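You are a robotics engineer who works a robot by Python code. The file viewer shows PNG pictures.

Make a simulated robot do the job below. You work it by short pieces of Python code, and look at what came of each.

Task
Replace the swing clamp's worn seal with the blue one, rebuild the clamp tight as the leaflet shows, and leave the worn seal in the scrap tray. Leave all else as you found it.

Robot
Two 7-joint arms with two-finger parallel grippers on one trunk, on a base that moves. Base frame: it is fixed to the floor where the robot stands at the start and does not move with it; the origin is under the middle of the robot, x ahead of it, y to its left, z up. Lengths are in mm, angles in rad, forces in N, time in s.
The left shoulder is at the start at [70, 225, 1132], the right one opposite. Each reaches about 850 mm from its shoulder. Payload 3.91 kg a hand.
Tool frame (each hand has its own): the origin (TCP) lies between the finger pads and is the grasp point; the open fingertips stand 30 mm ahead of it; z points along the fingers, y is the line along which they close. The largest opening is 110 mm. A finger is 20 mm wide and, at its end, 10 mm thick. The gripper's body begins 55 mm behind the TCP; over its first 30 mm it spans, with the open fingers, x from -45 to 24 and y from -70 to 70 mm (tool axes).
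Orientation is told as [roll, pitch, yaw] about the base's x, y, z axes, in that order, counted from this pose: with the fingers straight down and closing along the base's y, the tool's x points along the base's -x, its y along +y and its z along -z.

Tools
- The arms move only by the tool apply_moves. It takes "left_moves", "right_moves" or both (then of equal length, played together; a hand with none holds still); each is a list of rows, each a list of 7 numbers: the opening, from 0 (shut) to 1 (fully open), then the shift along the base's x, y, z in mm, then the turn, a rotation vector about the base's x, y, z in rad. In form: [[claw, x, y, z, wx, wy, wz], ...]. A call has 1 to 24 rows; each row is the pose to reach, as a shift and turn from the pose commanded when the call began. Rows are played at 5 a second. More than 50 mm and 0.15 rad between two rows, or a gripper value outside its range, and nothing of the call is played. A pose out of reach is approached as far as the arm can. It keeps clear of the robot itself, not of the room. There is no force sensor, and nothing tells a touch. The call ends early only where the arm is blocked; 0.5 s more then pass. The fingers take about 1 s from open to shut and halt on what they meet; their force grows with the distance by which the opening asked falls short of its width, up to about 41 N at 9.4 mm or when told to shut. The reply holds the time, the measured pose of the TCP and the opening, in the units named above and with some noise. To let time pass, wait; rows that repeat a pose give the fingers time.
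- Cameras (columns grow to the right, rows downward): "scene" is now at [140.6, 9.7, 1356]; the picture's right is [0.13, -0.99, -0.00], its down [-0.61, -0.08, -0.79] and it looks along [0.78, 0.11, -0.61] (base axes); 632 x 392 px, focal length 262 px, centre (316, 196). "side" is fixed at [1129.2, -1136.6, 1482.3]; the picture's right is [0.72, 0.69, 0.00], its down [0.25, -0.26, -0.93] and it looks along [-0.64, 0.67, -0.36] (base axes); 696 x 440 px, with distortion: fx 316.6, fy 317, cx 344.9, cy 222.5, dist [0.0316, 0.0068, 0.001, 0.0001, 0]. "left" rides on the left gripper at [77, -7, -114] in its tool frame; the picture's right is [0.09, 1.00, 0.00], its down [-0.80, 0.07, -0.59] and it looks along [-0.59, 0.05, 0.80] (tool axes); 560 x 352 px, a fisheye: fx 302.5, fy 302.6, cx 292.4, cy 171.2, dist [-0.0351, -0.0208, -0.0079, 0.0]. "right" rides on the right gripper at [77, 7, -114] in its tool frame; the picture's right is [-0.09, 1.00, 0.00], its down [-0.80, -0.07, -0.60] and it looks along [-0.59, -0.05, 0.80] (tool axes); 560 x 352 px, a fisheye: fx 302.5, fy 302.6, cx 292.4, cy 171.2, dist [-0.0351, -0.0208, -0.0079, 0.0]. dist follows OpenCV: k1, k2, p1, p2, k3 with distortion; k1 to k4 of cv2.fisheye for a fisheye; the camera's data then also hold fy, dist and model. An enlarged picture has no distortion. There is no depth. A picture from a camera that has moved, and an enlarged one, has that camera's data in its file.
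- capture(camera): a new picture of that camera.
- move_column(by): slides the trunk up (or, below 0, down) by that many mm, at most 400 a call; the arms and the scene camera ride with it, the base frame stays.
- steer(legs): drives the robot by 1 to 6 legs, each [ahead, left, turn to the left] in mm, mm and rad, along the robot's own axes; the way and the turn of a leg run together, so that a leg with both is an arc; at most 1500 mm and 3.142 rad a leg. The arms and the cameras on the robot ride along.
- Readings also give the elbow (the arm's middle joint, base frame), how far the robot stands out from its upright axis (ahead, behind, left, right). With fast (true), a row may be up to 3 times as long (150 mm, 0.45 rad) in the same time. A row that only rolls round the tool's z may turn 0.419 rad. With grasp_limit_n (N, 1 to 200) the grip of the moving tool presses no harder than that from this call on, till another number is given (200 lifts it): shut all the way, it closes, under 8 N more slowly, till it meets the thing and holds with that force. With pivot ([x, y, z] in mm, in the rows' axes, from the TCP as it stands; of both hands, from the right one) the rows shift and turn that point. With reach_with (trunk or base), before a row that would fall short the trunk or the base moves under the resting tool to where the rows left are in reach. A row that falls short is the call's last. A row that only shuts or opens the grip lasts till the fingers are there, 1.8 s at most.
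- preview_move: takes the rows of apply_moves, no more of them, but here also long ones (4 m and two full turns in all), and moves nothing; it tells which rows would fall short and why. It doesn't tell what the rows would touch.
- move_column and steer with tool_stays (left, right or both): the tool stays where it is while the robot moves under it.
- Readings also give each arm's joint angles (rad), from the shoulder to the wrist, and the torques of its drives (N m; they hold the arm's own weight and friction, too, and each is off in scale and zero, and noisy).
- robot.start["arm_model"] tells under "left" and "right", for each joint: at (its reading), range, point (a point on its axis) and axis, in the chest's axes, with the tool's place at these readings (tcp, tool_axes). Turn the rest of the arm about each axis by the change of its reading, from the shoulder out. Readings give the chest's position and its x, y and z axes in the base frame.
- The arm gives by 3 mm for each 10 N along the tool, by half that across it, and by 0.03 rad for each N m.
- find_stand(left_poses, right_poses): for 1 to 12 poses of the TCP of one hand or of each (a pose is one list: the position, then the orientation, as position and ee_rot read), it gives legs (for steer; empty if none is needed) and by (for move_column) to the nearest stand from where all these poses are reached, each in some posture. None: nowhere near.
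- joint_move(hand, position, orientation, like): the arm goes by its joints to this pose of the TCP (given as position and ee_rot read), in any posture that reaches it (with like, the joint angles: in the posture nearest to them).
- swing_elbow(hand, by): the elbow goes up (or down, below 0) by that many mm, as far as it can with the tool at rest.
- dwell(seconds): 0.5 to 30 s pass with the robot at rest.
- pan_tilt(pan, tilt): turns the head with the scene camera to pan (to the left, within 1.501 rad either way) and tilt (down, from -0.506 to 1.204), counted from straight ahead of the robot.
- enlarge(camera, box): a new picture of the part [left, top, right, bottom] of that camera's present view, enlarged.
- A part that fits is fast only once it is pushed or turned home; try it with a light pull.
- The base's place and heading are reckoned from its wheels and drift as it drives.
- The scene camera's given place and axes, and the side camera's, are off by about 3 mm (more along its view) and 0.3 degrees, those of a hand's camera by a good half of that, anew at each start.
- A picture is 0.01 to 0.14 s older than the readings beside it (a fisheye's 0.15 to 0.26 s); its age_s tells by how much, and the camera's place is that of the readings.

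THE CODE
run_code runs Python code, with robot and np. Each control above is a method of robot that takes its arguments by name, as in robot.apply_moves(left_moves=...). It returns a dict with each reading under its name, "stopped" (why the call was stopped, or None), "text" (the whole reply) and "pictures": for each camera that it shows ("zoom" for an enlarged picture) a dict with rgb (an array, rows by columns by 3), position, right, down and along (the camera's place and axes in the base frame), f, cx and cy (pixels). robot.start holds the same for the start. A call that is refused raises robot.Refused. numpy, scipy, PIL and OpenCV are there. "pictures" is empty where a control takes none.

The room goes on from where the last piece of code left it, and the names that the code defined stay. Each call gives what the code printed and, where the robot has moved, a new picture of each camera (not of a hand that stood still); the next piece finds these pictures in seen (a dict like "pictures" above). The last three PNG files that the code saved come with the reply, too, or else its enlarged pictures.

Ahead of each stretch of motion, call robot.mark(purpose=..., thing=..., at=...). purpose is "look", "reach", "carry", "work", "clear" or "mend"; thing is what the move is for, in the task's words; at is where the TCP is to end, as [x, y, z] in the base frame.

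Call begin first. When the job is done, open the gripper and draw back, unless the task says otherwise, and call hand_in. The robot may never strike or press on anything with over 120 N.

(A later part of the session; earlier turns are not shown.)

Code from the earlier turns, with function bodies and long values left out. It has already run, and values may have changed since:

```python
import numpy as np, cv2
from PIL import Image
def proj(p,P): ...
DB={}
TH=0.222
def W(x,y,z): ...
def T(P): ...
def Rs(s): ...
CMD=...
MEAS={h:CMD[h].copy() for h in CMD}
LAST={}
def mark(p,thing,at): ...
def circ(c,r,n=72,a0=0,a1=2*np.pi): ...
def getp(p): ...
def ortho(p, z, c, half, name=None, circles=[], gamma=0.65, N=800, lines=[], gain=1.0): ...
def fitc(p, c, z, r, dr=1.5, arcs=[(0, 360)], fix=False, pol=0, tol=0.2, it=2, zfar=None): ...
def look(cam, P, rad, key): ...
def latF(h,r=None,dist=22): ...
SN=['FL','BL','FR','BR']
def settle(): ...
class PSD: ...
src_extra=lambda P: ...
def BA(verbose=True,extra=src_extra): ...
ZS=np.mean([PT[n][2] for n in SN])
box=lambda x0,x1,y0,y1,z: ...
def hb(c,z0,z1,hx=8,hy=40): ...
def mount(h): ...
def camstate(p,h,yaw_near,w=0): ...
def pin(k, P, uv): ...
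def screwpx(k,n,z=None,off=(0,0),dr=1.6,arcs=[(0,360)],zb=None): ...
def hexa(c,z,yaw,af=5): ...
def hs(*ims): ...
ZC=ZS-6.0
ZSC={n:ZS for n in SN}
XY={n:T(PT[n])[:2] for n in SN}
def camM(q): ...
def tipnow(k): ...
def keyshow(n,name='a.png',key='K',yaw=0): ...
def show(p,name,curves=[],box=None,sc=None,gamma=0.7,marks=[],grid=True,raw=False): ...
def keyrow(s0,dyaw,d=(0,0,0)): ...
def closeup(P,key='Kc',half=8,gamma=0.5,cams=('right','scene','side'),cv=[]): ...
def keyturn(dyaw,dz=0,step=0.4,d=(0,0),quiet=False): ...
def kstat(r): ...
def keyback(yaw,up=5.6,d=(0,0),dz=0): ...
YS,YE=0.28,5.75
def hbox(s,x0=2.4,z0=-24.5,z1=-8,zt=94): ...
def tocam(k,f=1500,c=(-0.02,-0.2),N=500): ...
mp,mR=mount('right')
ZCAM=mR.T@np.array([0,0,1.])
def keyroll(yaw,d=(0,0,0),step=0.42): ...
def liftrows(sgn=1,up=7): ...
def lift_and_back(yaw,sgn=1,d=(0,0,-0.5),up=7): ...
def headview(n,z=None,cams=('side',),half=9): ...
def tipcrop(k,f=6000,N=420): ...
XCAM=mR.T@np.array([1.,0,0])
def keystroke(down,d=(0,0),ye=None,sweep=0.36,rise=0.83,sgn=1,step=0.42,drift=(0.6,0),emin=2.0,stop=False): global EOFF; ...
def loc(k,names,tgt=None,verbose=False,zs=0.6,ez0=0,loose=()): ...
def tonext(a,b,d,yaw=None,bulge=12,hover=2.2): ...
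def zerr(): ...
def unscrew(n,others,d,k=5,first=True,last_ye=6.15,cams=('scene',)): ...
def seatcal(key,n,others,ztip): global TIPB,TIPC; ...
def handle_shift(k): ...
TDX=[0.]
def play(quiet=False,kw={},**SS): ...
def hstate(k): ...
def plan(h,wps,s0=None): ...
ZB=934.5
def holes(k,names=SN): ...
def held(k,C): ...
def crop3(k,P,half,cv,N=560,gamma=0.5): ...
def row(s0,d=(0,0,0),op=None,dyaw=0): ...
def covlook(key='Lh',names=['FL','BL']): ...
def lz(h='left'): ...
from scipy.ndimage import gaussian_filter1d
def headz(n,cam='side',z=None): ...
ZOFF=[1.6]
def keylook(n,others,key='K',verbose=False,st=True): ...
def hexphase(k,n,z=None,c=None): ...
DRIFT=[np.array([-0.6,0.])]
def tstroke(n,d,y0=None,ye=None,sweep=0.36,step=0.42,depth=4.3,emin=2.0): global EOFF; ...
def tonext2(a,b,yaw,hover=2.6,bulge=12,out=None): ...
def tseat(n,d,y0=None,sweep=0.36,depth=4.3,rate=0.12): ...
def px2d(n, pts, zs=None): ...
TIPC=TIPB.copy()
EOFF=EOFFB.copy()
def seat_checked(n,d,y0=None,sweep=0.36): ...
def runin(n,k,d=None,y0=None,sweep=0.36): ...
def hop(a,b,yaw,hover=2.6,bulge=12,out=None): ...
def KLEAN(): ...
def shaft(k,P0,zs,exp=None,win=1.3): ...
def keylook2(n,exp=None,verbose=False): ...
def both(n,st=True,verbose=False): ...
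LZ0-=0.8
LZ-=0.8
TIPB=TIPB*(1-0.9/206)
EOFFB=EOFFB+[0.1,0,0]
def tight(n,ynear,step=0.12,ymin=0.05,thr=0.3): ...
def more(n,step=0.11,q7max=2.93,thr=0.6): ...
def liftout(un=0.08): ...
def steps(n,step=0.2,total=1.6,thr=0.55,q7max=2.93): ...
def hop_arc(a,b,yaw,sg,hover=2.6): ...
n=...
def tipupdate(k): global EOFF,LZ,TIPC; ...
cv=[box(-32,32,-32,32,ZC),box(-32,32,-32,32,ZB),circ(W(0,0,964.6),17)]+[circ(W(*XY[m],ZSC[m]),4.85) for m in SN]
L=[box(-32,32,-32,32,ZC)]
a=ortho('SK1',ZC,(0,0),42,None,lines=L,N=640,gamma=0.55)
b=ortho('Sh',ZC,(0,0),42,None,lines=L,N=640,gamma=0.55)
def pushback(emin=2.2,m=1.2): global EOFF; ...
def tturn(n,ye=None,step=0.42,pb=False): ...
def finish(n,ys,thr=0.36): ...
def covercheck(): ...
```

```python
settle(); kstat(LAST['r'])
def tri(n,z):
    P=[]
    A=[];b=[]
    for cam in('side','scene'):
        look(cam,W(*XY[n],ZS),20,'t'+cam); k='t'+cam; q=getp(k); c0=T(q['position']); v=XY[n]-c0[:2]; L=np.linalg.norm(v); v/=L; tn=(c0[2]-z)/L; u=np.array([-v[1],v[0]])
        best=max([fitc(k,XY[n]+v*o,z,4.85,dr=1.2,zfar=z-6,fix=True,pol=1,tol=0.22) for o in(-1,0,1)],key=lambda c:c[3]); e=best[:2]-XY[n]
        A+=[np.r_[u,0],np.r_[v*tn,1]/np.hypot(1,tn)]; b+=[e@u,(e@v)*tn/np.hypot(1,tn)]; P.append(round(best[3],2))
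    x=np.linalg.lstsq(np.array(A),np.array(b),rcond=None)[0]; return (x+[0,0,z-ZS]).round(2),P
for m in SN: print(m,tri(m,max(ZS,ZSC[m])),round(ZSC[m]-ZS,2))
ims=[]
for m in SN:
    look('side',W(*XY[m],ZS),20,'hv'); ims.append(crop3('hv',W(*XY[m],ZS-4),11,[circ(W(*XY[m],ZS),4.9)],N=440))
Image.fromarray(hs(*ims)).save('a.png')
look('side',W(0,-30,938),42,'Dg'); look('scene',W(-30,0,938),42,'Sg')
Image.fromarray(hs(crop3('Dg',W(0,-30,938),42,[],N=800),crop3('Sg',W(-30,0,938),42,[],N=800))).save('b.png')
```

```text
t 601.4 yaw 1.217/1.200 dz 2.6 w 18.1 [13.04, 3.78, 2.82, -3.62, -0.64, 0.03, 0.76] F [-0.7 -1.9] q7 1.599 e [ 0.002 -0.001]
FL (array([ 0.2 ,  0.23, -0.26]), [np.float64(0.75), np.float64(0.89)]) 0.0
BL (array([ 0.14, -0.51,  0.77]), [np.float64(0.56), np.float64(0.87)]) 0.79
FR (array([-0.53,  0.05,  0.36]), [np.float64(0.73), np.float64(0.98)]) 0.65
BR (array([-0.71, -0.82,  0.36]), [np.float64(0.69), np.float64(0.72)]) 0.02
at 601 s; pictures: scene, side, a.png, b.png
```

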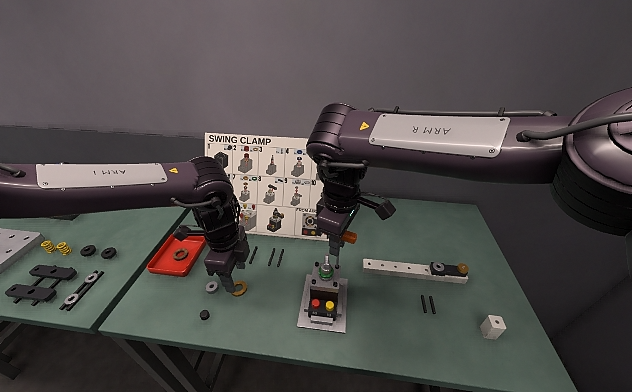

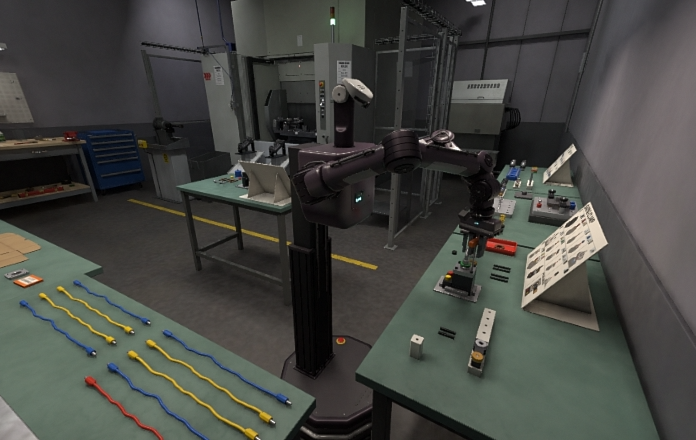

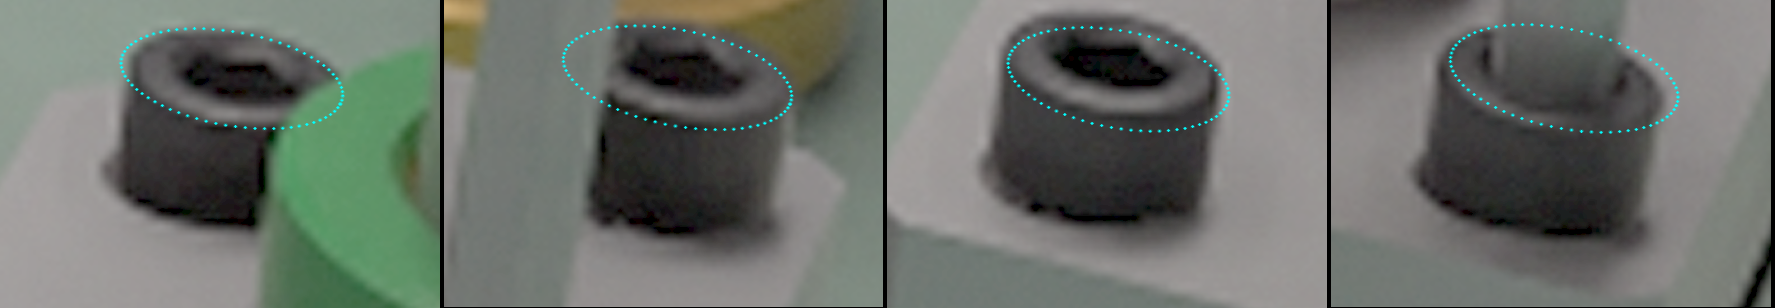

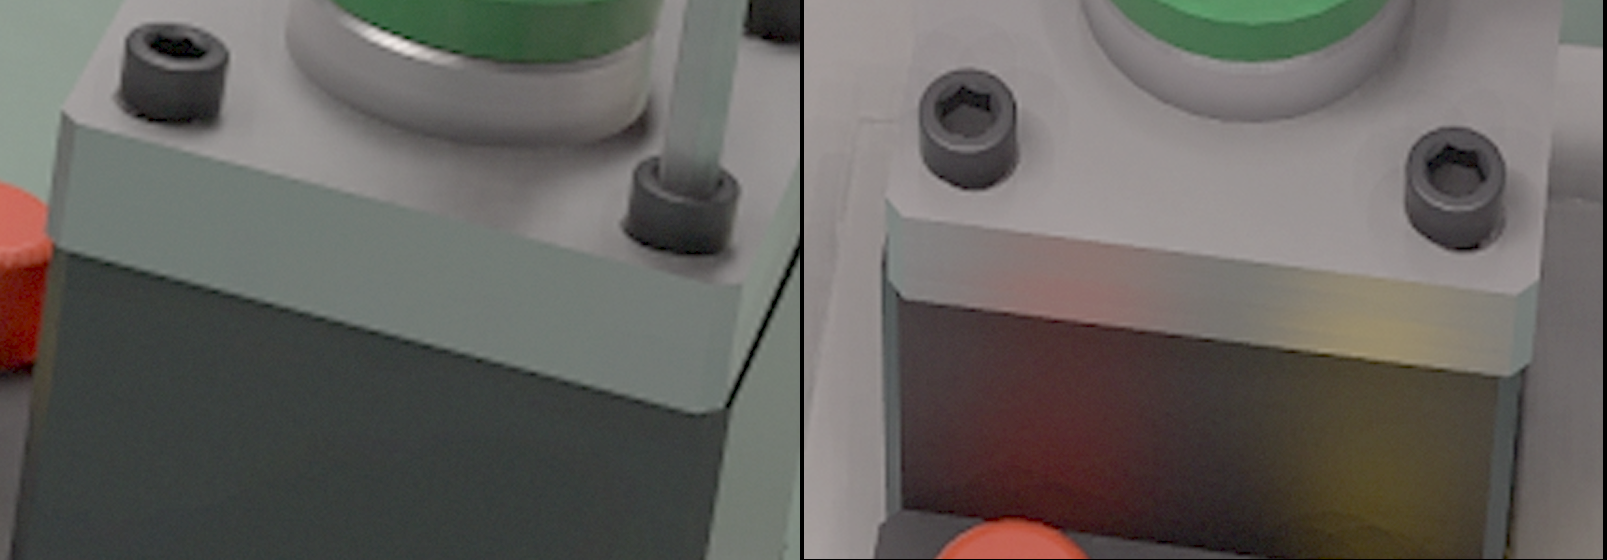

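```python
from scipy.ndimage import map_coordinates
def edgeobs(k,A,B,rng=1.8,n=9):
    q=getp(k); img=np.sqrt(q['rgb'].astype(float)+2); out=[]
    for f in np.linspace(0,1,n):
        p=np.array(A)*(1-f)+np.array(B)*f; dv=(np.array(B)-np.array(A))/np.linalg.norm(np.array(B)-np.array(A))
        u0=proj(q,W(*p))[0]; u1=proj(q,W(*(p+dv)))[0]; t=(u1-u0)/np.linalg.norm(u1-u0); nn=np.array([-t[1],t[0]]); sc=q['f']/np.linalg.norm(W(*p)-q['position'])
        s=np.arange(-rng,rng+1e-6,0.04)*sc; a=np.linspace(-1.2,1.2,7)*sc
        U=u0[None,None]+s[:,None,None]*nn+a[None,:,None]*t
        if U.min()<1 or U[...,0].max()>img.shape[1]-1 or U[...,1].max()>img.shape[0]-1: continue
        I=np.stack([map_coordinates(img[...,c],[U[...,1]-0.5,U[...,0]-0.5],order=1).mean(1) for c in range(3)],1)
        g=np.linalg.norm(gaussian_filter1d(I,3,axis=0,order=1),axis=1); j=g[3:-3].argmax()+3
        out.append((k,p,u0+s[j]*nn,nn,sc,g[j]))
    return out
EDG={'side':[((-26,-32,ZC),(14,-32,ZC)),((-26,-32,ZB),(26,-32,ZB)),((-32,-8,ZC),(-32,22,ZC)),((30,-32,ZC-3),(30,-32,ZB+3)),((-32,-30,ZC-3),(-32,-30,ZB+3))],
     'scene':[((-32,-16,ZC),(-32,16,ZC)),((-32,-26,ZB),(-32,26,ZB)),((0,32,ZC),(27,32,ZC)),((0,-32,ZC),(27,-32,ZC)),((32,14,ZC),(32,29,ZC))]}
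def edgetab(k):
    rows_=[]
    for A,B in EDG[DB[k]['cam']]:
        o=edgeobs(k,A,B); q=getp(k)
        rows_.append([round(float((uv-proj(q,W(*p))[0])@nn/sc),2) for _,p,uv,nn,sc,g in o])
    return rows_
look('side',W(0,0,945),50,'Dh'); look('scene',W(0,0,945),50,'Sh')
for k in('DK1','Dnut0','Dh','Snut0','SK1','Sh'):
    print(k)
    for r_ in edgetab(k): print('   ',r_)
```

```text
DK1
    [-1.16, -1.6, -0.32, -0.32, -0.28, -0.24, -0.2, -0.2, -0.24]
    [1.0, 1.0, 1.0, 1.04, 1.04, 1.08, 1.08, 1.08, 1.08]
    [1.64, 0.16, 0.2, 0.28, 0.28, 0.24, 0.24, 0.24, 0.24]
    [-0.24, -0.24, -0.32, -0.28, -0.24, 1.36, -0.2, -0.32, -0.36]
    [-0.32, -0.36, -0.36, -0.36, -0.32, -0.36, -0.36, -0.36, -0.32]
Dnut0
    []
    []
    [0.08, 0.08, 0.08, 0.08, 0.08, 0.12, 0.08, 0.12, 0.12]
    []
    []
Dh
    [-0.04, 0.0, 0.0, 0.04, 0.08, 0.08, 0.12, 0.08, 0.2]
    [1.28, 1.32, 1.36, 1.4, 1.44, 1.52, 1.52, 1.56, 1.56]
    [1.16, -1.2, -1.12, -1.08, -1.0, -0.96, -0.92, -0.88, -0.84]
    [-0.8, -0.8, -0.8, -0.8, -0.8, -0.88, -1.04, -1.64, -1.64]
    [1.48, 1.44, 1.44, 1.44, 1.44, 1.44, 1.44, 1.44, 1.44]
Snut0
    []
    []
    [-0.2, -0.2, -0.2, -0.2, -0.2, -0.2, -0.2, -0.16, -0.16]
    [0.16, 0.16, 0.16, 0.2, 0.24, -0.12, -0.68, 0.16, -0.32]
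    [-1.28, 0.48, 0.72, -0.36, 0.8, 1.28, 1.28, 1.08, 0.0]
SK1
    [-0.04, 0.0, 0.0, 0.0, 0.0, 0.08, 0.04, 0.04, 0.08]
    [-0.84, -0.84, -0.84, -0.8, -0.8, -0.76, -0.76, -0.72]
    []
    [0.48, 0.44, 0.48, 0.44, 0.48, 0.44, 0.52, 0.44]
    []
Sh
    [-1.32, -1.24, -1.2, -1.16, -1.12, -1.08, -1.04, -0.96, -0.92]
    [0.0, -1.48, -1.4, -1.68, -1.68, -1.68, -1.64, -1.6, -1.6]
    [0.84, 0.92, 0.92, 0.96, 1.04, 1.08, 1.2, 1.16, 1.2]
    [1.36, 1.4, 1.4, 1.52, 1.52, 1.52, 1.44, 1.48, 1.6]
    [-0.4, -0.48, -0.44, 0.4, 1.28, -0.32, 1.6, 1.24, 0.28]
at 601 s; pictures: 1342_zoom.png, 1344_zoom.png
```

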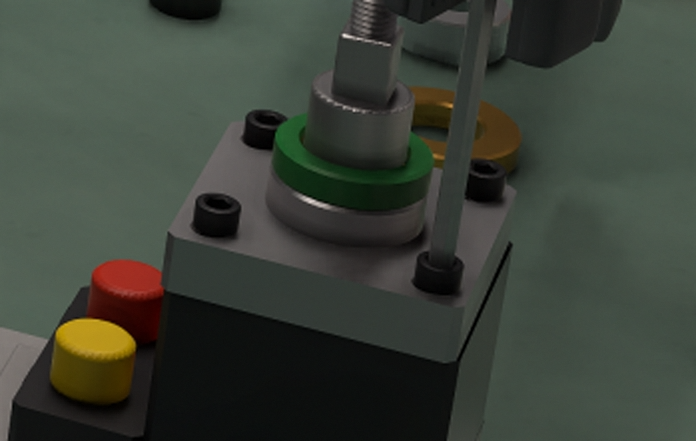

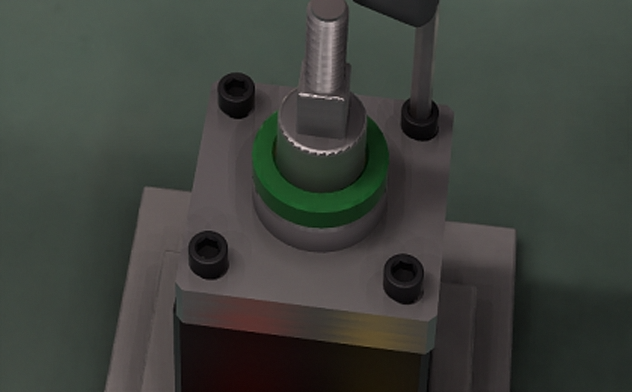

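```python
def coverpose(show_=True):
    look('side',W(0,0,945),50,'Dh'); look('scene',W(0,0,945),50,'Sh')
    def ed(k,i,rng=2.2): 
        A,B=EDG[DB[k]['cam']][i]; q=getp(k); o=edgeobs(k,A,B,rng); v=np.array([(uv-proj(q,W(*p))[0])@nn/sc for _,p,uv,nn,sc,g in o]); x=np.linspace(0,1,len(v))
        best=None
        for i in range(len(v)):
            for j in range(i+3,len(v)):
                c=np.polyfit(x[[i,j]],v[[i,j]],1); m=np.abs(np.polyval(c,x)-v)<0.1
                if abs(c[0])<1.0 and (best is None or m.sum()>best.sum()): best=m
        c=np.polyfit(x[best],v[best],1); return np.polyval(c,[0,1])
    fr=ed('Dh',2)-0.24; lf=-(ed('Sh',2)+0.2); ft=ed('Sh',0)-[0,0.06]; rt=ed('Dh',0)+[0.33,0.21]
    print('  front edge dX (Y -8,22)',fr.round(2),' left edge dY (X 0,27)',lf.round(2),' scene front',ft.round(2),' side right top',rt.round(2),' green',fitc('Sh',(0,0),964.6,17,dr=1.8,zfar=957,fix=True).round(2))
    if show_: Image.fromarray(hs(crop3('Dh',W(0,0,945),50,[],N=700),ortho('Sh',ZC,(0,0),42,None,lines=[box(-32,32,-32,32,ZC)],N=490,gamma=0.55))).save('b.png')
coverpose(False)
mark('mend','cover screw (back right)',CMD['right'][:3])
for y in(1.5,2.3,3.4,4.6):
    a=TH+y-CMD['right'][3]; r=keyturn(a,a/6.283*0.7,step=0.3,quiet=True); print(y,r['right_joint torques'][6],MEAS['right'][6],latF('right',dist=94))
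    if y>2 and abs(r['right_joint torques'][6])<0.08: break
coverpose(); print(tri('BR',ZS+0.4))
```

```text
front edge dX (Y -8,22) [-1.47 -1.05]  left edge dY (X 0,27) [-1.04 -1.43]  scene front [-1.3 -1. ]  side right top [0.3 0.4]  green [-0.99 -0.88 17.    0.68]
1.5 -0.03 17.2 [-0.2 -0.5]
2.3 -0.08 17.1 [-0.6  0. ]
3.4 -0.06 17.1 [ 0.  -0.4]
  front edge dX (Y -8,22) [-1.28 -1.04]  left edge dY (X 0,27) [-0.82 -1.03]  scene front [-0.92 -0.82]  side right top [0.26 0.12]  green [-0.62 -0.63 17.    0.62]
(array([-0.5 , -0.74,  0.53]), [np.float64(0.81), np.float64(0.8)])
at 604 s; pictures: scene, right, side, b.png
```

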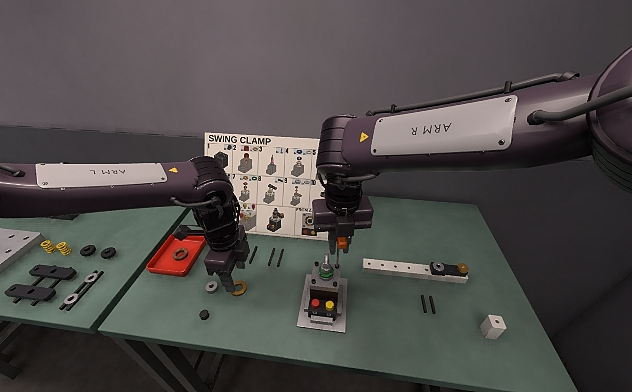

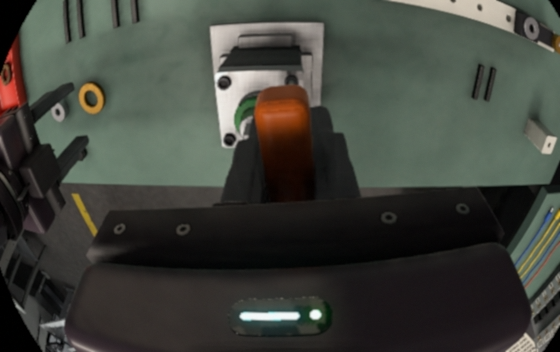

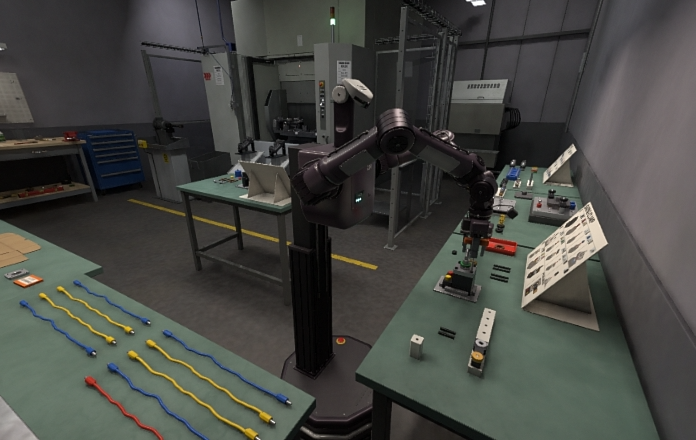

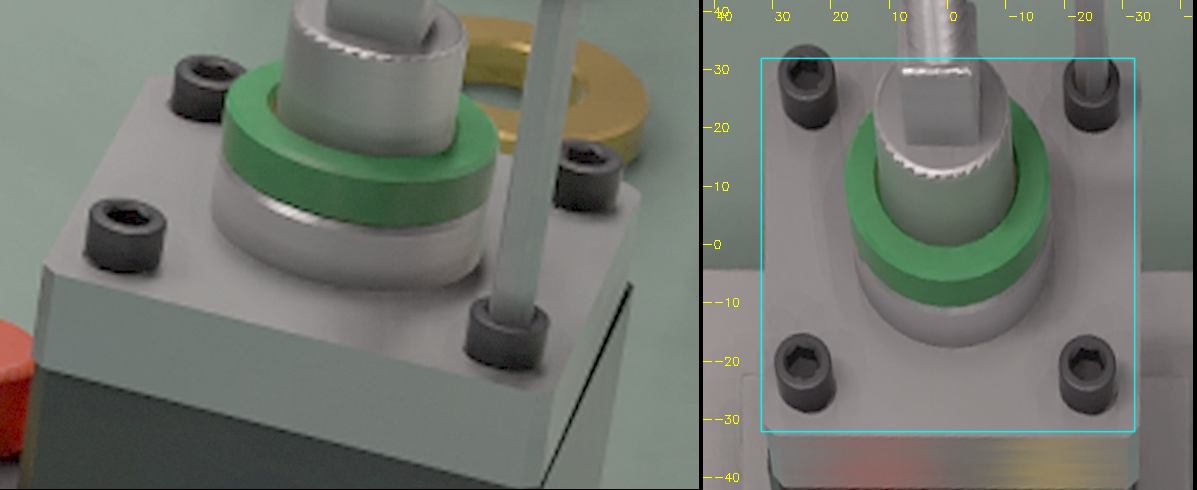

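```python
ZSC['BR']=ZS+0.4; YLAST={'BR':(3.4,+1),'FL':(2.21,-1),'FR':(0.28,-1),'BL':(0.28,-1)}
ZSC['FL']=ZS-0.2
mark('mend','cover screw (front left)',W(*XY['FL'],ZSC['FL']+2.6+LZ))
if liftout(-0.06):
    r=play(kw=dict(fast=True),right=hop_arc('BR','FL',1.0,-1,hover=3.0)); n='FL'; d,dis=both(n,verbose=True); print(d,dis); keyshow(n); Image.fromarray(tipcrop('K')).save('c.png')
```

```text
lifted zerr 0.6 [0.3 0.1] [15.36, 4.2, 3.4, -5.64, 0.04, -0.07, 0.01]
right t 607.8 T [ -23.55   27.48 1048.4 ] yawT 0.993 tilt [ 0.003 -0.001] w 17.1 | err [-2.18  2.48  1.72] [-0.007  0.002 -0.   ] q [ 2.05 -0.08 -1.96  1.35 -1.25  0.56  2.  ]
  tip-socket FL [-1.34  0.15  3.39] screws 4 cost 11.8 E [ 0.8  0.7 -1.3] ez0 -0.7 tipdx 2.58 handle 1.4
side [[1.65 1.7  1.75 1.45 1.47 1.52 1.45 1.55 1.45]
 [4.9  4.9  4.9  5.3  5.35 5.15 5.2  5.   5.3 ]
 [0.18 0.19 0.18 0.13 0.16 0.16 0.18 0.2  0.2 ]] head -0.42 0.85
scene [[0.85 0.85 0.9  0.97 0.95 0.92 0.92 0.87 1.17]
 [5.8  5.8  5.8  5.65 5.6  5.55 5.45 5.55 5.95]
 [0.31 0.22 0.14 0.09 0.06 0.07 0.07 0.07 0.11]] head 0.15 0.78
  fixed cams [-2.1   0.41  3.98] use [-1.74  0.25  3.69]
[-1.745  0.249  3.685] 0.3139574733940521
at 608 s; pictures: scene, right, side, a.png, c.png
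```

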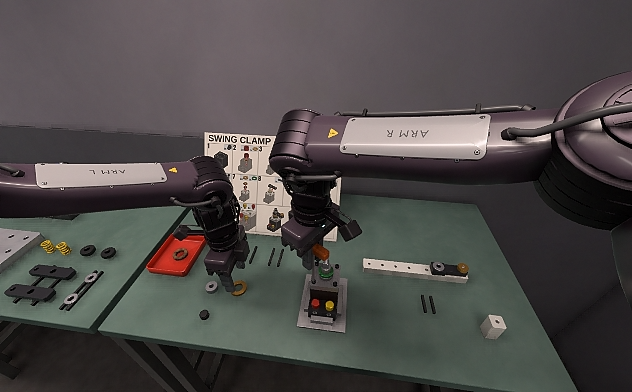

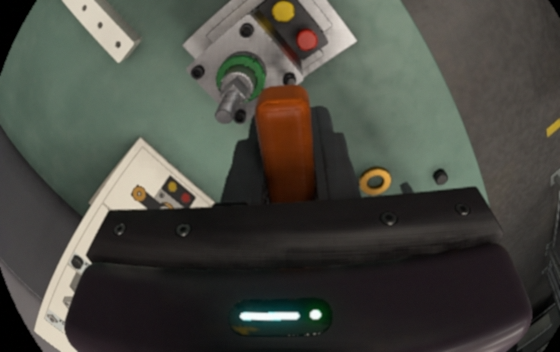

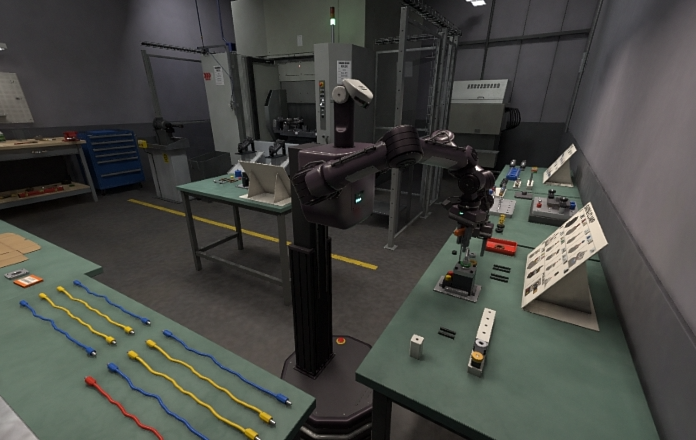

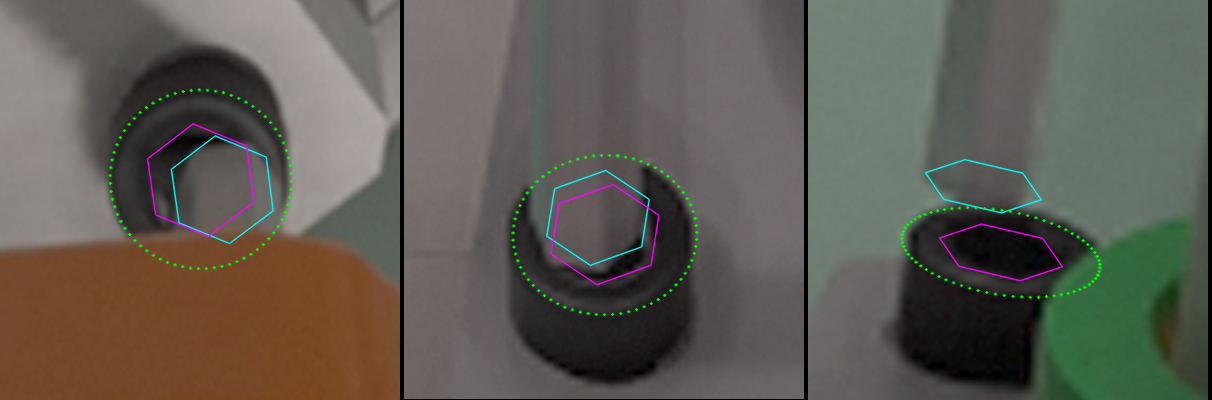

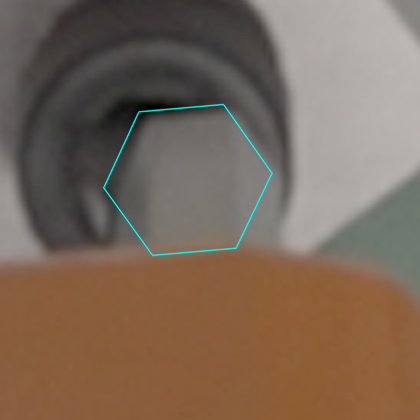

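```python
TIPB=TIPB+(mR.T@np.array([0,0.35,0]))
def tseat(n,d,y0=None,sweep=0.36,depth=4.3,rate=0.12,sgn=-1):
    s0=CMD['right'].copy(); pre=0 if y0 is None else TH+y0-s0[3]; down=d[2]+depth; dx,dy=-d[0],-d[1]; S=[]
    if np.hypot(dx,dy)>0.08 or abs(pre)>0.01:
        k=max(1,int(np.ceil(abs(pre)/0.42))); S+=[keyrow(s0,pre*f,(dx*f,dy*f,0)) for f in np.arange(1,k+1)/k]
    S+=[keyrow(s0,pre,(dx,dy,-down*0.55)),keyrow(s0,pre+sgn*0.03,(dx,dy,-down))]
    m=max(3,int(round(sweep/rate))); S+=[keyrow(s0,pre+sgn*sweep*f,(dx,dy,-down)) for f in np.arange(1,m+1)/m]
    return play(quiet=True,kw=dict(fast=True),right=np.array(S))
r=tseat(n,np.array([-1.9,0.6,3.6]),sweep=0.45,sgn=+1); ze=zerr()-ZOFF[0]; print('zerr',ze,r['right_joint torques'][6],latF('right',dist=94))
if ze<3:
    for y in(1.9,3.0,4.5):
        a=TH+y-CMD['right'][3]; r=keyturn(a,a/6.283*0.8,step=0.3,quiet=True); print(y,r['right_joint torques'][6],MEAS['right'][6],latF('right',dist=94)); coverpose(False)
    coverpose()
    for m in SN: print(m,tri(m,ZS+0.4))
```

```text
zerr 2.612925155652556 -0.06 [-0.3 -1. ]
1.9 -0.25 17.1 [-0.1 -0.4]
  front edge dX (Y -8,22) [-1.22 -0.95]  left edge dY (X 0,27) [-1.01 -1.98]  scene front [-1.1  -1.01]  side right top [0.19 0.04]  green [-0.84 -0.96 17.    0.67]
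3.0 -0.1 17.1 [-0.3 -1.2]
  front edge dX (Y -8,22) [-1.07 -0.76]  left edge dY (X 0,27) [-1.03 -0.48]  scene front [-1.14 -0.89]  side right top [0.21 0.06]  green [-0.68 -0.64 17.    0.57]
4.5 -0.04 17.1 [ 0.4 -1.8]
  front edge dX (Y -8,22) [-0.98 -0.55]  left edge dY (X 0,27) [-0.92 -1.4 ]  scene front [-0.72 -0.42]  side right top [0.02 0.14]  green [-0.43 -0.97 17.    0.6 ]
  front edge dX (Y -8,22) [-0.98 -0.58]  left edge dY (X 0,27) [1.43 0.68]  scene front [-0.72 -0.41]  side right top [0.   0.12]  green [-0.44 -0.97 17.    0.57]
FL (array([0.15, 0.16, 0.28]), [np.float64(0.68), np.float64(0.78)])
BL (array([ 0.04, -0.48,  0.36]), [np.float64(0.78), np.float64(0.57)])
FR (array([-0.42, -0.07,  0.49]), [np.float64(1.0), np.float64(1.0)])
BR (array([-0.5 , -0.87,  0.45]), [np.float64(1.0), np.float64(1.0)])
at 614 s; pictures: scene, right, side, b.png
```

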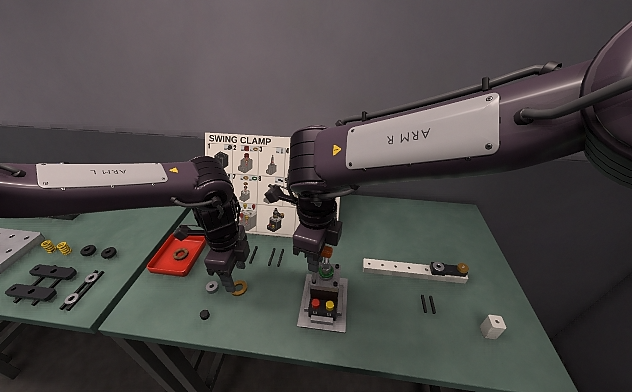

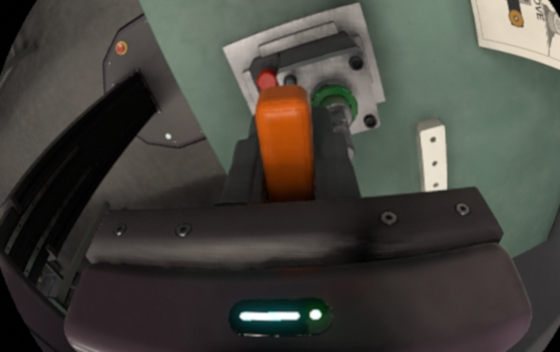

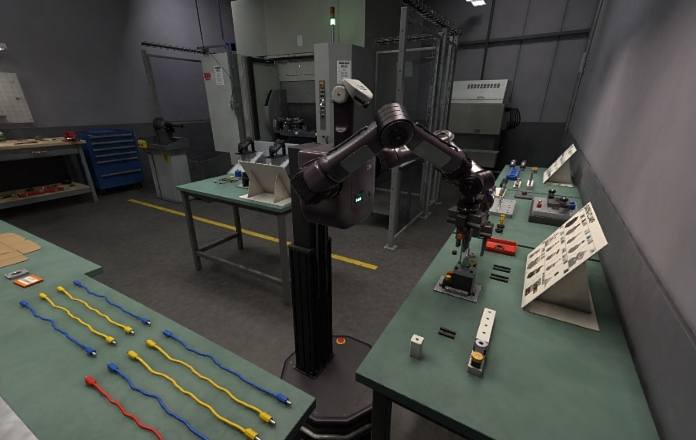

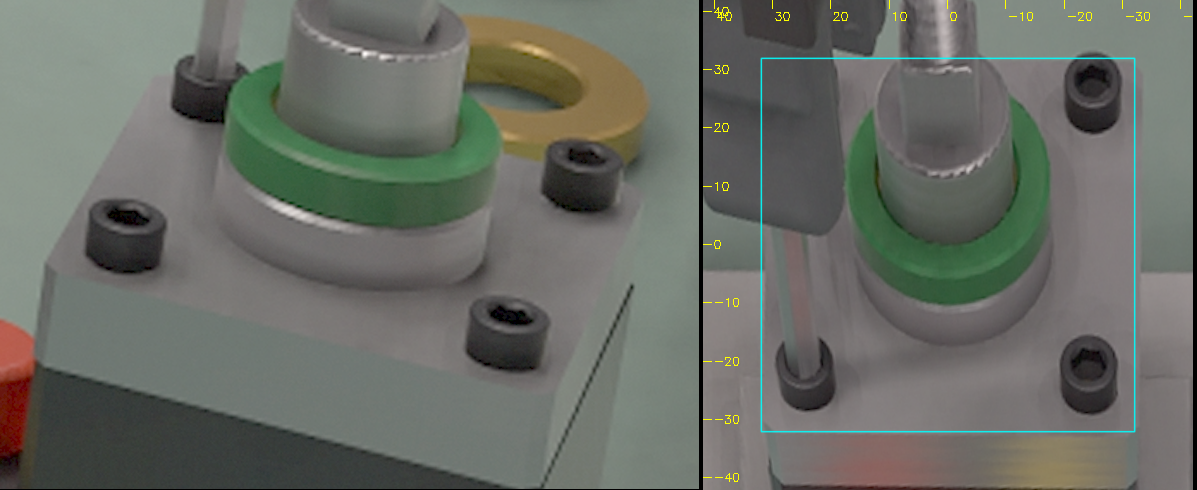

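```python
ZSC['FL']=ZS+0.15; YLAST['FL']=(4.5,+1)
mark('reach','cover screw (back right) with the hex key',W(*XY['BR'],ZSC['BR']+2.6+LZ))
if liftout(-0.06):
    r=play(kw=dict(fast=True),right=hop_arc('FL','BR',5.62,+1,hover=3.2)); n='BR'; d,dis=both(n); print(d,dis); keyshow(n)
```

```text
lifted zerr 1.1 [ 0.2 -0.1] [14.54, 4.95, 3.29, -5.54, -0.02, -0.05, 0.01]
right t 617.4 T [  29.01  -26.88 1048.6 ] yawT 5.610 tilt [-0.006 -0.001] w 17.1 | err [-1.38  2.49  2.09] [-0.01  -0.007 -0.   ] q [ 2.26 -0.12 -2.39  1.37 -0.79  0.82 -2.51]
Traceback (most recent call last):
  File "code134", line 22, in both
    d1=keylook(n,[k for k in SN if k!=n],st=st); d2=keylook2(n,d1[:2],verbose); z=(d1[2]+d2[2])/2
  File "code117", line 5, in keylook
    m=loc(key,others+[n],n,verbose,zs=0.45,ez0=ez0*0.8,loose=[k for k in SN if ZSC[k]>ZS+3.9]); t=tipnow(key)
  File "code71", line 11, in loc
    c=fitc(k,XY[n]+o,ZSC[n],4.83,dr=1.2,zfar=ZSC[n]-6,pol=1,fix=True,arcs=arcs(n))
  File "code27", line 45, in fitc
    S=Pq[rs.choice(len(Pq),3,replace=False)]
         ~~~~~~~~~^^^^^^^^^^^^^^^^^^^^^^^^^
ValueError: a must be a positive integer unless no samples are taken
at 618 s; pictures: scene, right, side, 1419_zoom.png
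```

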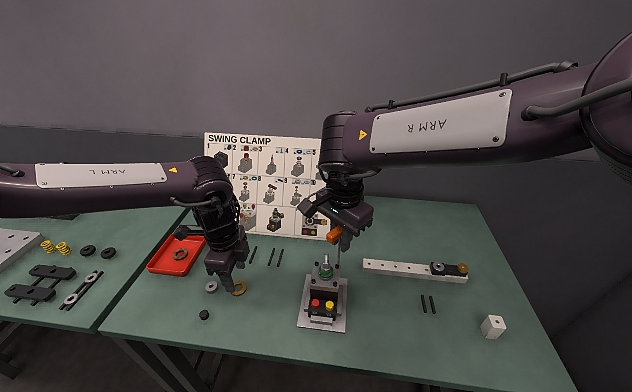

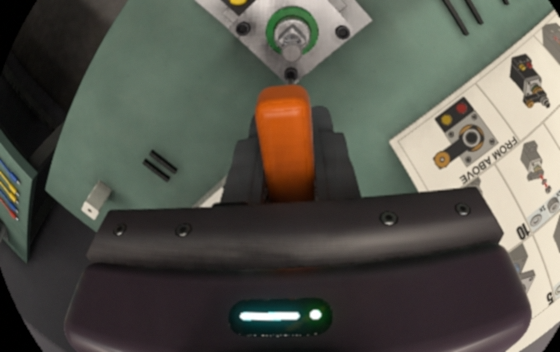

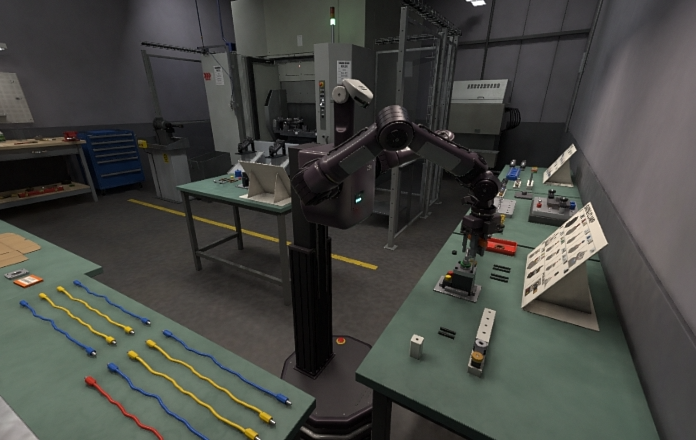

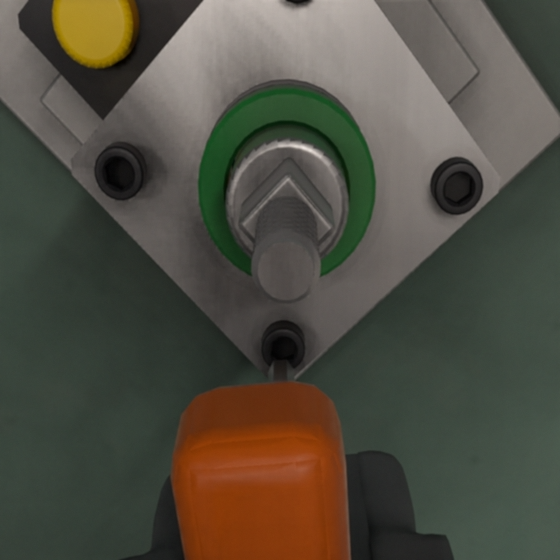

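```python
_fitc0=fitc if '_fitc0' not in globals() else _fitc0
def fitc(p,c,z,r,*a,**k):
    try: return _fitc0(p,c,z,r,*a,**k)
    except ValueError: return np.r_[np.array(c[:2],float),r,0]
n='BR'; d,dis=both(n,st=False,verbose=True); print(d,dis); keyshow(n); print(EOFF,LZ)
```

```text
tip-socket BR [ 2.53 -1.82  3.56] screws 3 cost 12.8 E [-0.5 -0.7 -1.8] ez0 -2.1 tipdx 2.92 handle 1.8
side [[-1.48 -1.5  -1.48 -1.53 -1.53 -1.53 -1.55 -1.7  -1.7 ]
 [ 5.55  5.5   5.45  5.55  5.45  5.45  5.4   5.7   5.7 ]
 [ 0.23  0.23  0.26  0.26  0.25  0.27  0.23  0.55  0.54]] head 0.33 0.8
scene [[-0.55 -0.55 -0.55 -3.13 -3.13 -3.1  -3.13 -3.13 -3.13]
 [ 4.9   4.9   4.9   4.95  4.95  4.9   4.95  4.95  4.95]
 [ 0.17  0.2   0.15  0.21  0.2   0.15  0.1   0.09  0.1 ]] head -0.84 0.86
  fixed cams [ 2.11 -2.21  3.28] use [ 2.33 -2.03  3.42]
[ 2.335 -2.028  3.42 ] 0.3661846263472932
[ 4.403 -0.6    0.   ] 90.27055714622743
at 618 s; pictures: a.png
```

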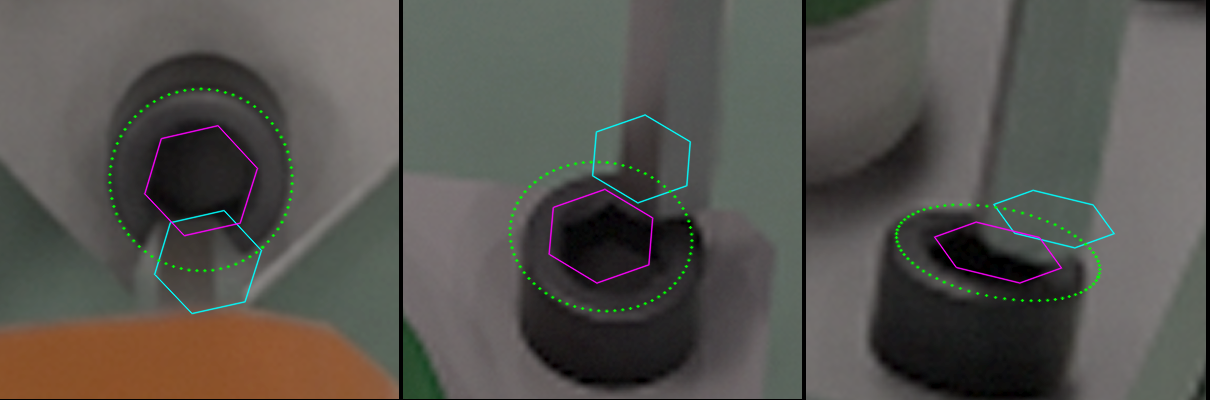

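```python
r=play(quiet=True,right=np.array([keyrow(CMD['right'],0,(-2.1*f,2.3*f,0)) for f in(0.5,1)]))
d,dis=both(n,verbose=True); keyshow(n); Image.fromarray(tipcrop('K')).save('c.png'); print(zerr())
```

```text
tip-socket BR [0.21 0.52 3.85] screws 3 cost 9.8 E [-0.7 -1.1 -2.3] ez0 -3.0 tipdx 2.90 handle 1.5
side [[1.02 0.82 0.9  1.02 0.67 0.65 0.6  0.5  0.5 ]
 [5.95 5.75 5.9  5.95 5.45 5.4  5.4  5.6  5.6 ]
 [0.18 0.18 0.19 0.17 0.18 0.29 0.25 0.51 0.52]] head 0.42 0.92
scene [[-0.63 -0.4  -0.75 -0.78 -0.78 -0.78 -0.78 -0.78 -0.78]
 [ 5.95  5.5   5.    4.95  4.95  4.95  4.95  5.05  5.05]
 [ 0.24  0.16  0.11  0.11  0.13  0.12  0.1   0.1   0.12]] head -0.79 0.82
  fixed cams [-0.26  0.15  3.22] use [0.   0.31 3.54]
2.3498720377237987
at 619 s; pictures: scene, side, a.png, c.png
```

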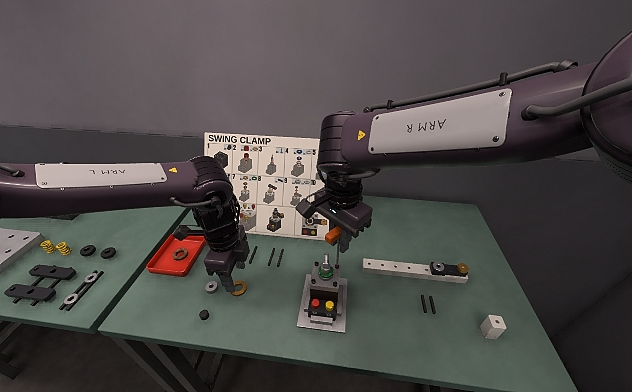

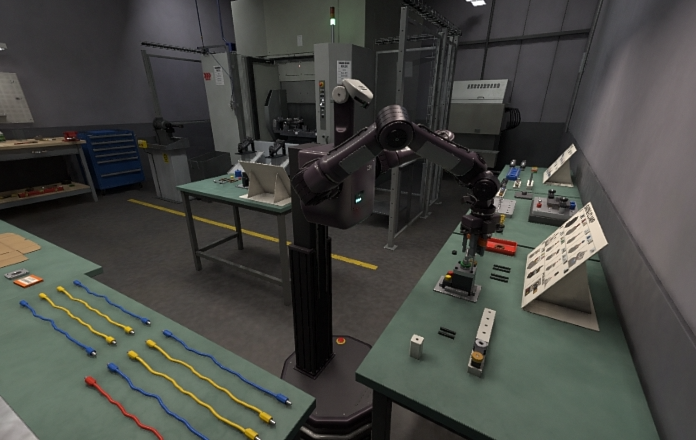

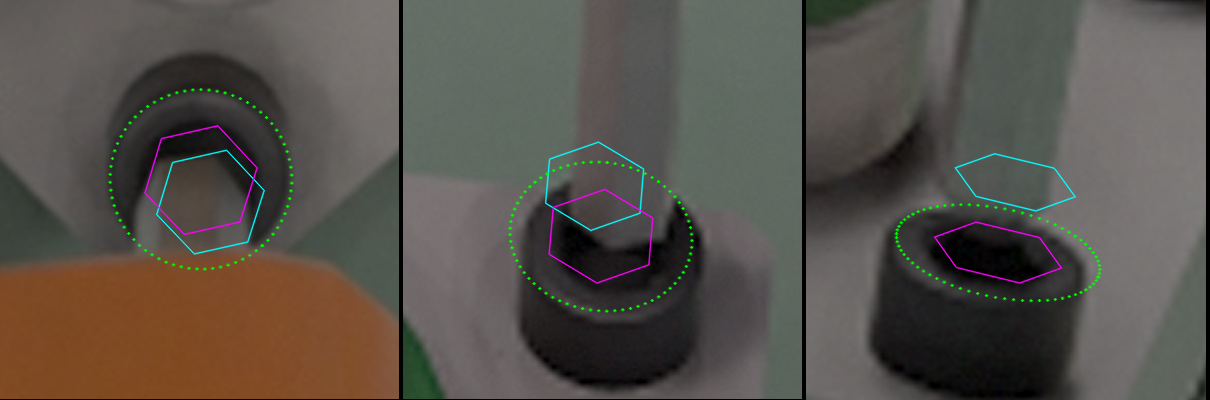

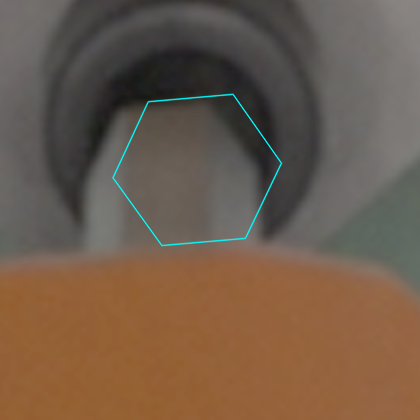

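```python
TIPB=TIPB+(mR.T@np.array([0,-0.7,0])); ZOFF[0]=1.2; LZ0+=0.9; LZ+=0.9
mark('work','cover screw (back right)',CMD['right'][:3]-[0,0,6])
def stage(n,y,first=False):
    r=tturn(n,ye=y,step=0.3,pb=first); tq=r['right_joint torques'][6]; print('   yaw %.2f'%y,'tq',tq,'w',MEAS['right'][6],'F',latF('right',dist=94)); return tq
if seat_checked(n,np.array([-0.3,0.0,2.8])):
    for i,y in enumerate([4.0,3.5,3.1,2.8,2.5,2.2,1.9]):
        tq=stage(n,y,i==0); coverpose(False)
        if tq>0.22: break
coverpose()
```

```text
seated zerr 1.8 F [-0.2  0.1]
   yaw 4.00 tq 0.07 w 17.1 F [-0.5  0.7]
  front edge dX (Y -8,22) [-1.12 -0.64]  left edge dY (X 0,27) [-0.62 -1.1 ]  scene front [-1.05 -0.58]  side right top [0.09 0.29]  green [-0.59 -0.58 17.    0.7 ]
   yaw 3.50 tq 0.14 w 17.1 F [-1.   0.4]
  front edge dX (Y -8,22) [-1.13 -0.66]  left edge dY (X 0,27) [-0.67 -1.08]  scene front [-1.06 -0.63]  side right top [0.08 0.33]  green [-0.57 -0.57 17.    0.68]
   yaw 3.10 tq 0.9 w 21.9 F [-1.2  0.3]
  front edge dX (Y -8,22) [-1.11 -0.66]  left edge dY (X 0,27) [-0.62 -1.12]  scene front [-0.89 -0.42]  side right top [0.09 0.29]  green [-0.47 -0.61 17.    0.66]
  front edge dX (Y -8,22) [-1.13 -0.66]  left edge dY (X 0,27) [-0.65 -1.05]  scene front [-0.88 -0.42]  side right top [0.09 0.3 ]  green [-0.37 -0.53 17.    0.65]
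at 624 s; pictures: scene, right, side, b.png
```

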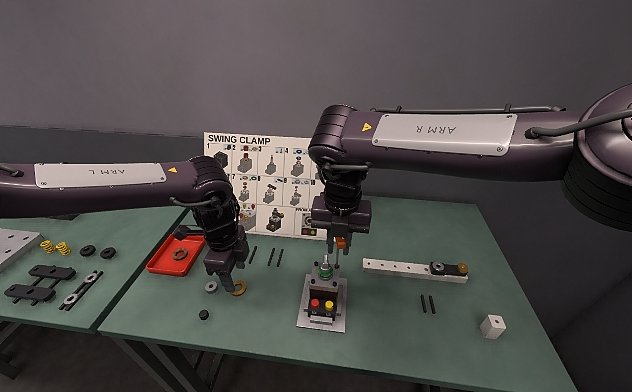

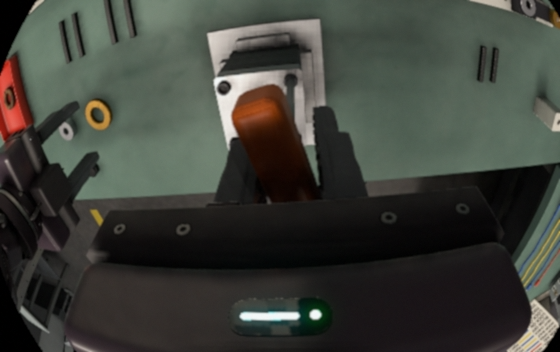

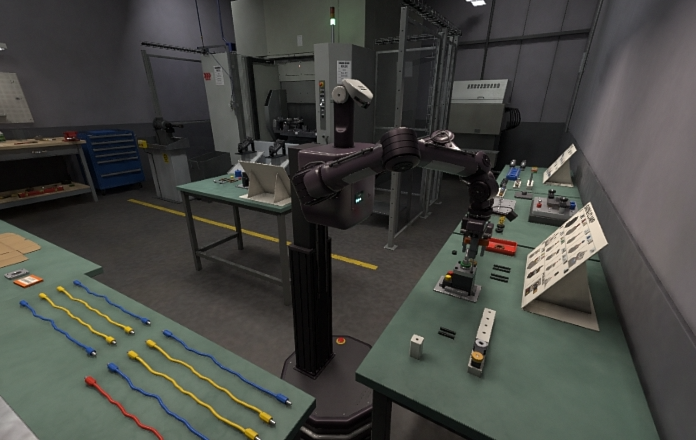

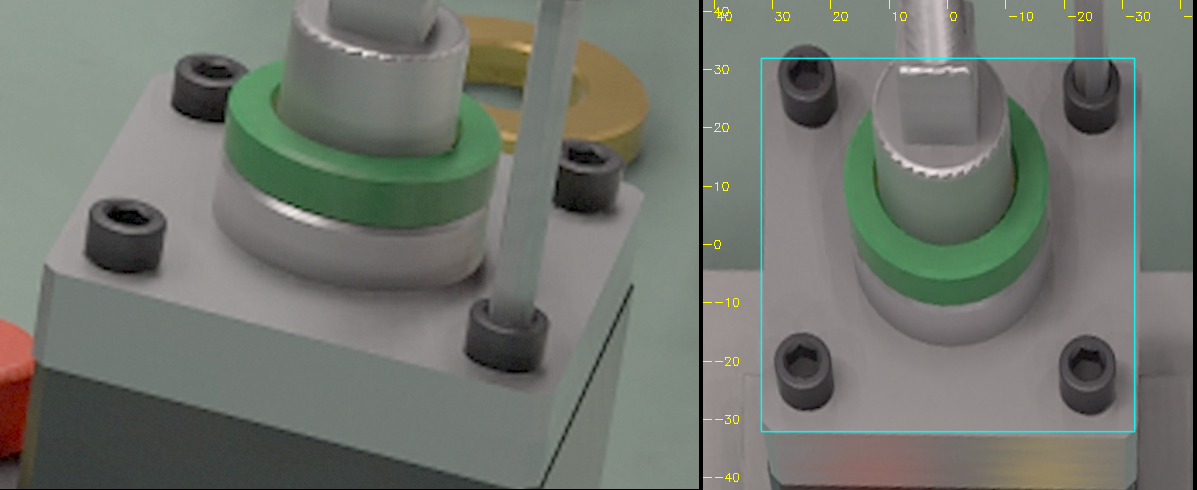

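```python
ZSC['BR']=ZS+0.05; YLAST['BR']=(3.37,-1)
mark('reach','cover screw (back left) with the hex key',W(*XY['BL'],ZSC['BL']+2.6+LZ))
r=keyturn(0.27,0.3,step=0.1,quiet=True); print(r['right_joint torques'][6],MEAS['right'][6])
if liftout(0.07):
    r=play(kw=dict(fast=True),right=hop('BR','BL',YE,hover=3.6)); n='BL'; d,dis=both(n,verbose=True); print(d,dis); keyshow(n); Image.fromarray(tipcrop('K')).save('c.png')
```

```text
0.08 17.3
  lifted zerr -1.0 [0.4 0. ] [15.95, 3.57, 4.6, -4.29, 0.04, -0.11, 0.05]
right t 628.3 T [  26.09   22.94 1048.2 ] yawT 5.745 tilt [ 0.003 -0.001] w 17.3 | err [-1.77  0.87  0.61] [-0.005  0.002  0.   ] q [ 2.21 -0.22 -2.35  1.24 -0.83  0.86 -2.62]
  tip-socket BL [-2.08 -0.27 -0.58] screws 4 cost 16.7 E [-1.4 -1.  -0.5] ez0 0.2 tipdx 2.85 handle -16.7
side [[1.17 1.52 1.5  2.07 2.17 2.17 2.17 2.17 2.45]
 [5.95 4.95 4.9  5.05 5.85 5.95 5.95 5.85 5.4 ]
 [0.19 0.14 0.06 0.12 0.21 0.27 0.25 0.2  0.06]] head -0.23 0.81
scene [[1.22 1.22 0.77 0.95 0.7  0.82 0.82 0.77 0.72]
 [5.95 5.95 5.35 5.9  5.4  5.15 5.05 5.15 5.25]
 [0.62 0.57 0.49 0.25 0.19 0.13 0.14 0.15 0.16]] head -0.55 0.79
  fixed cams [-2.64  1.44  0.11] use [-2.4  -0.22 -0.23]
[-2.396 -0.22  -0.231] 0.495730857317755
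at 629 s; pictures: scene, right, side, a.png, c.png
```

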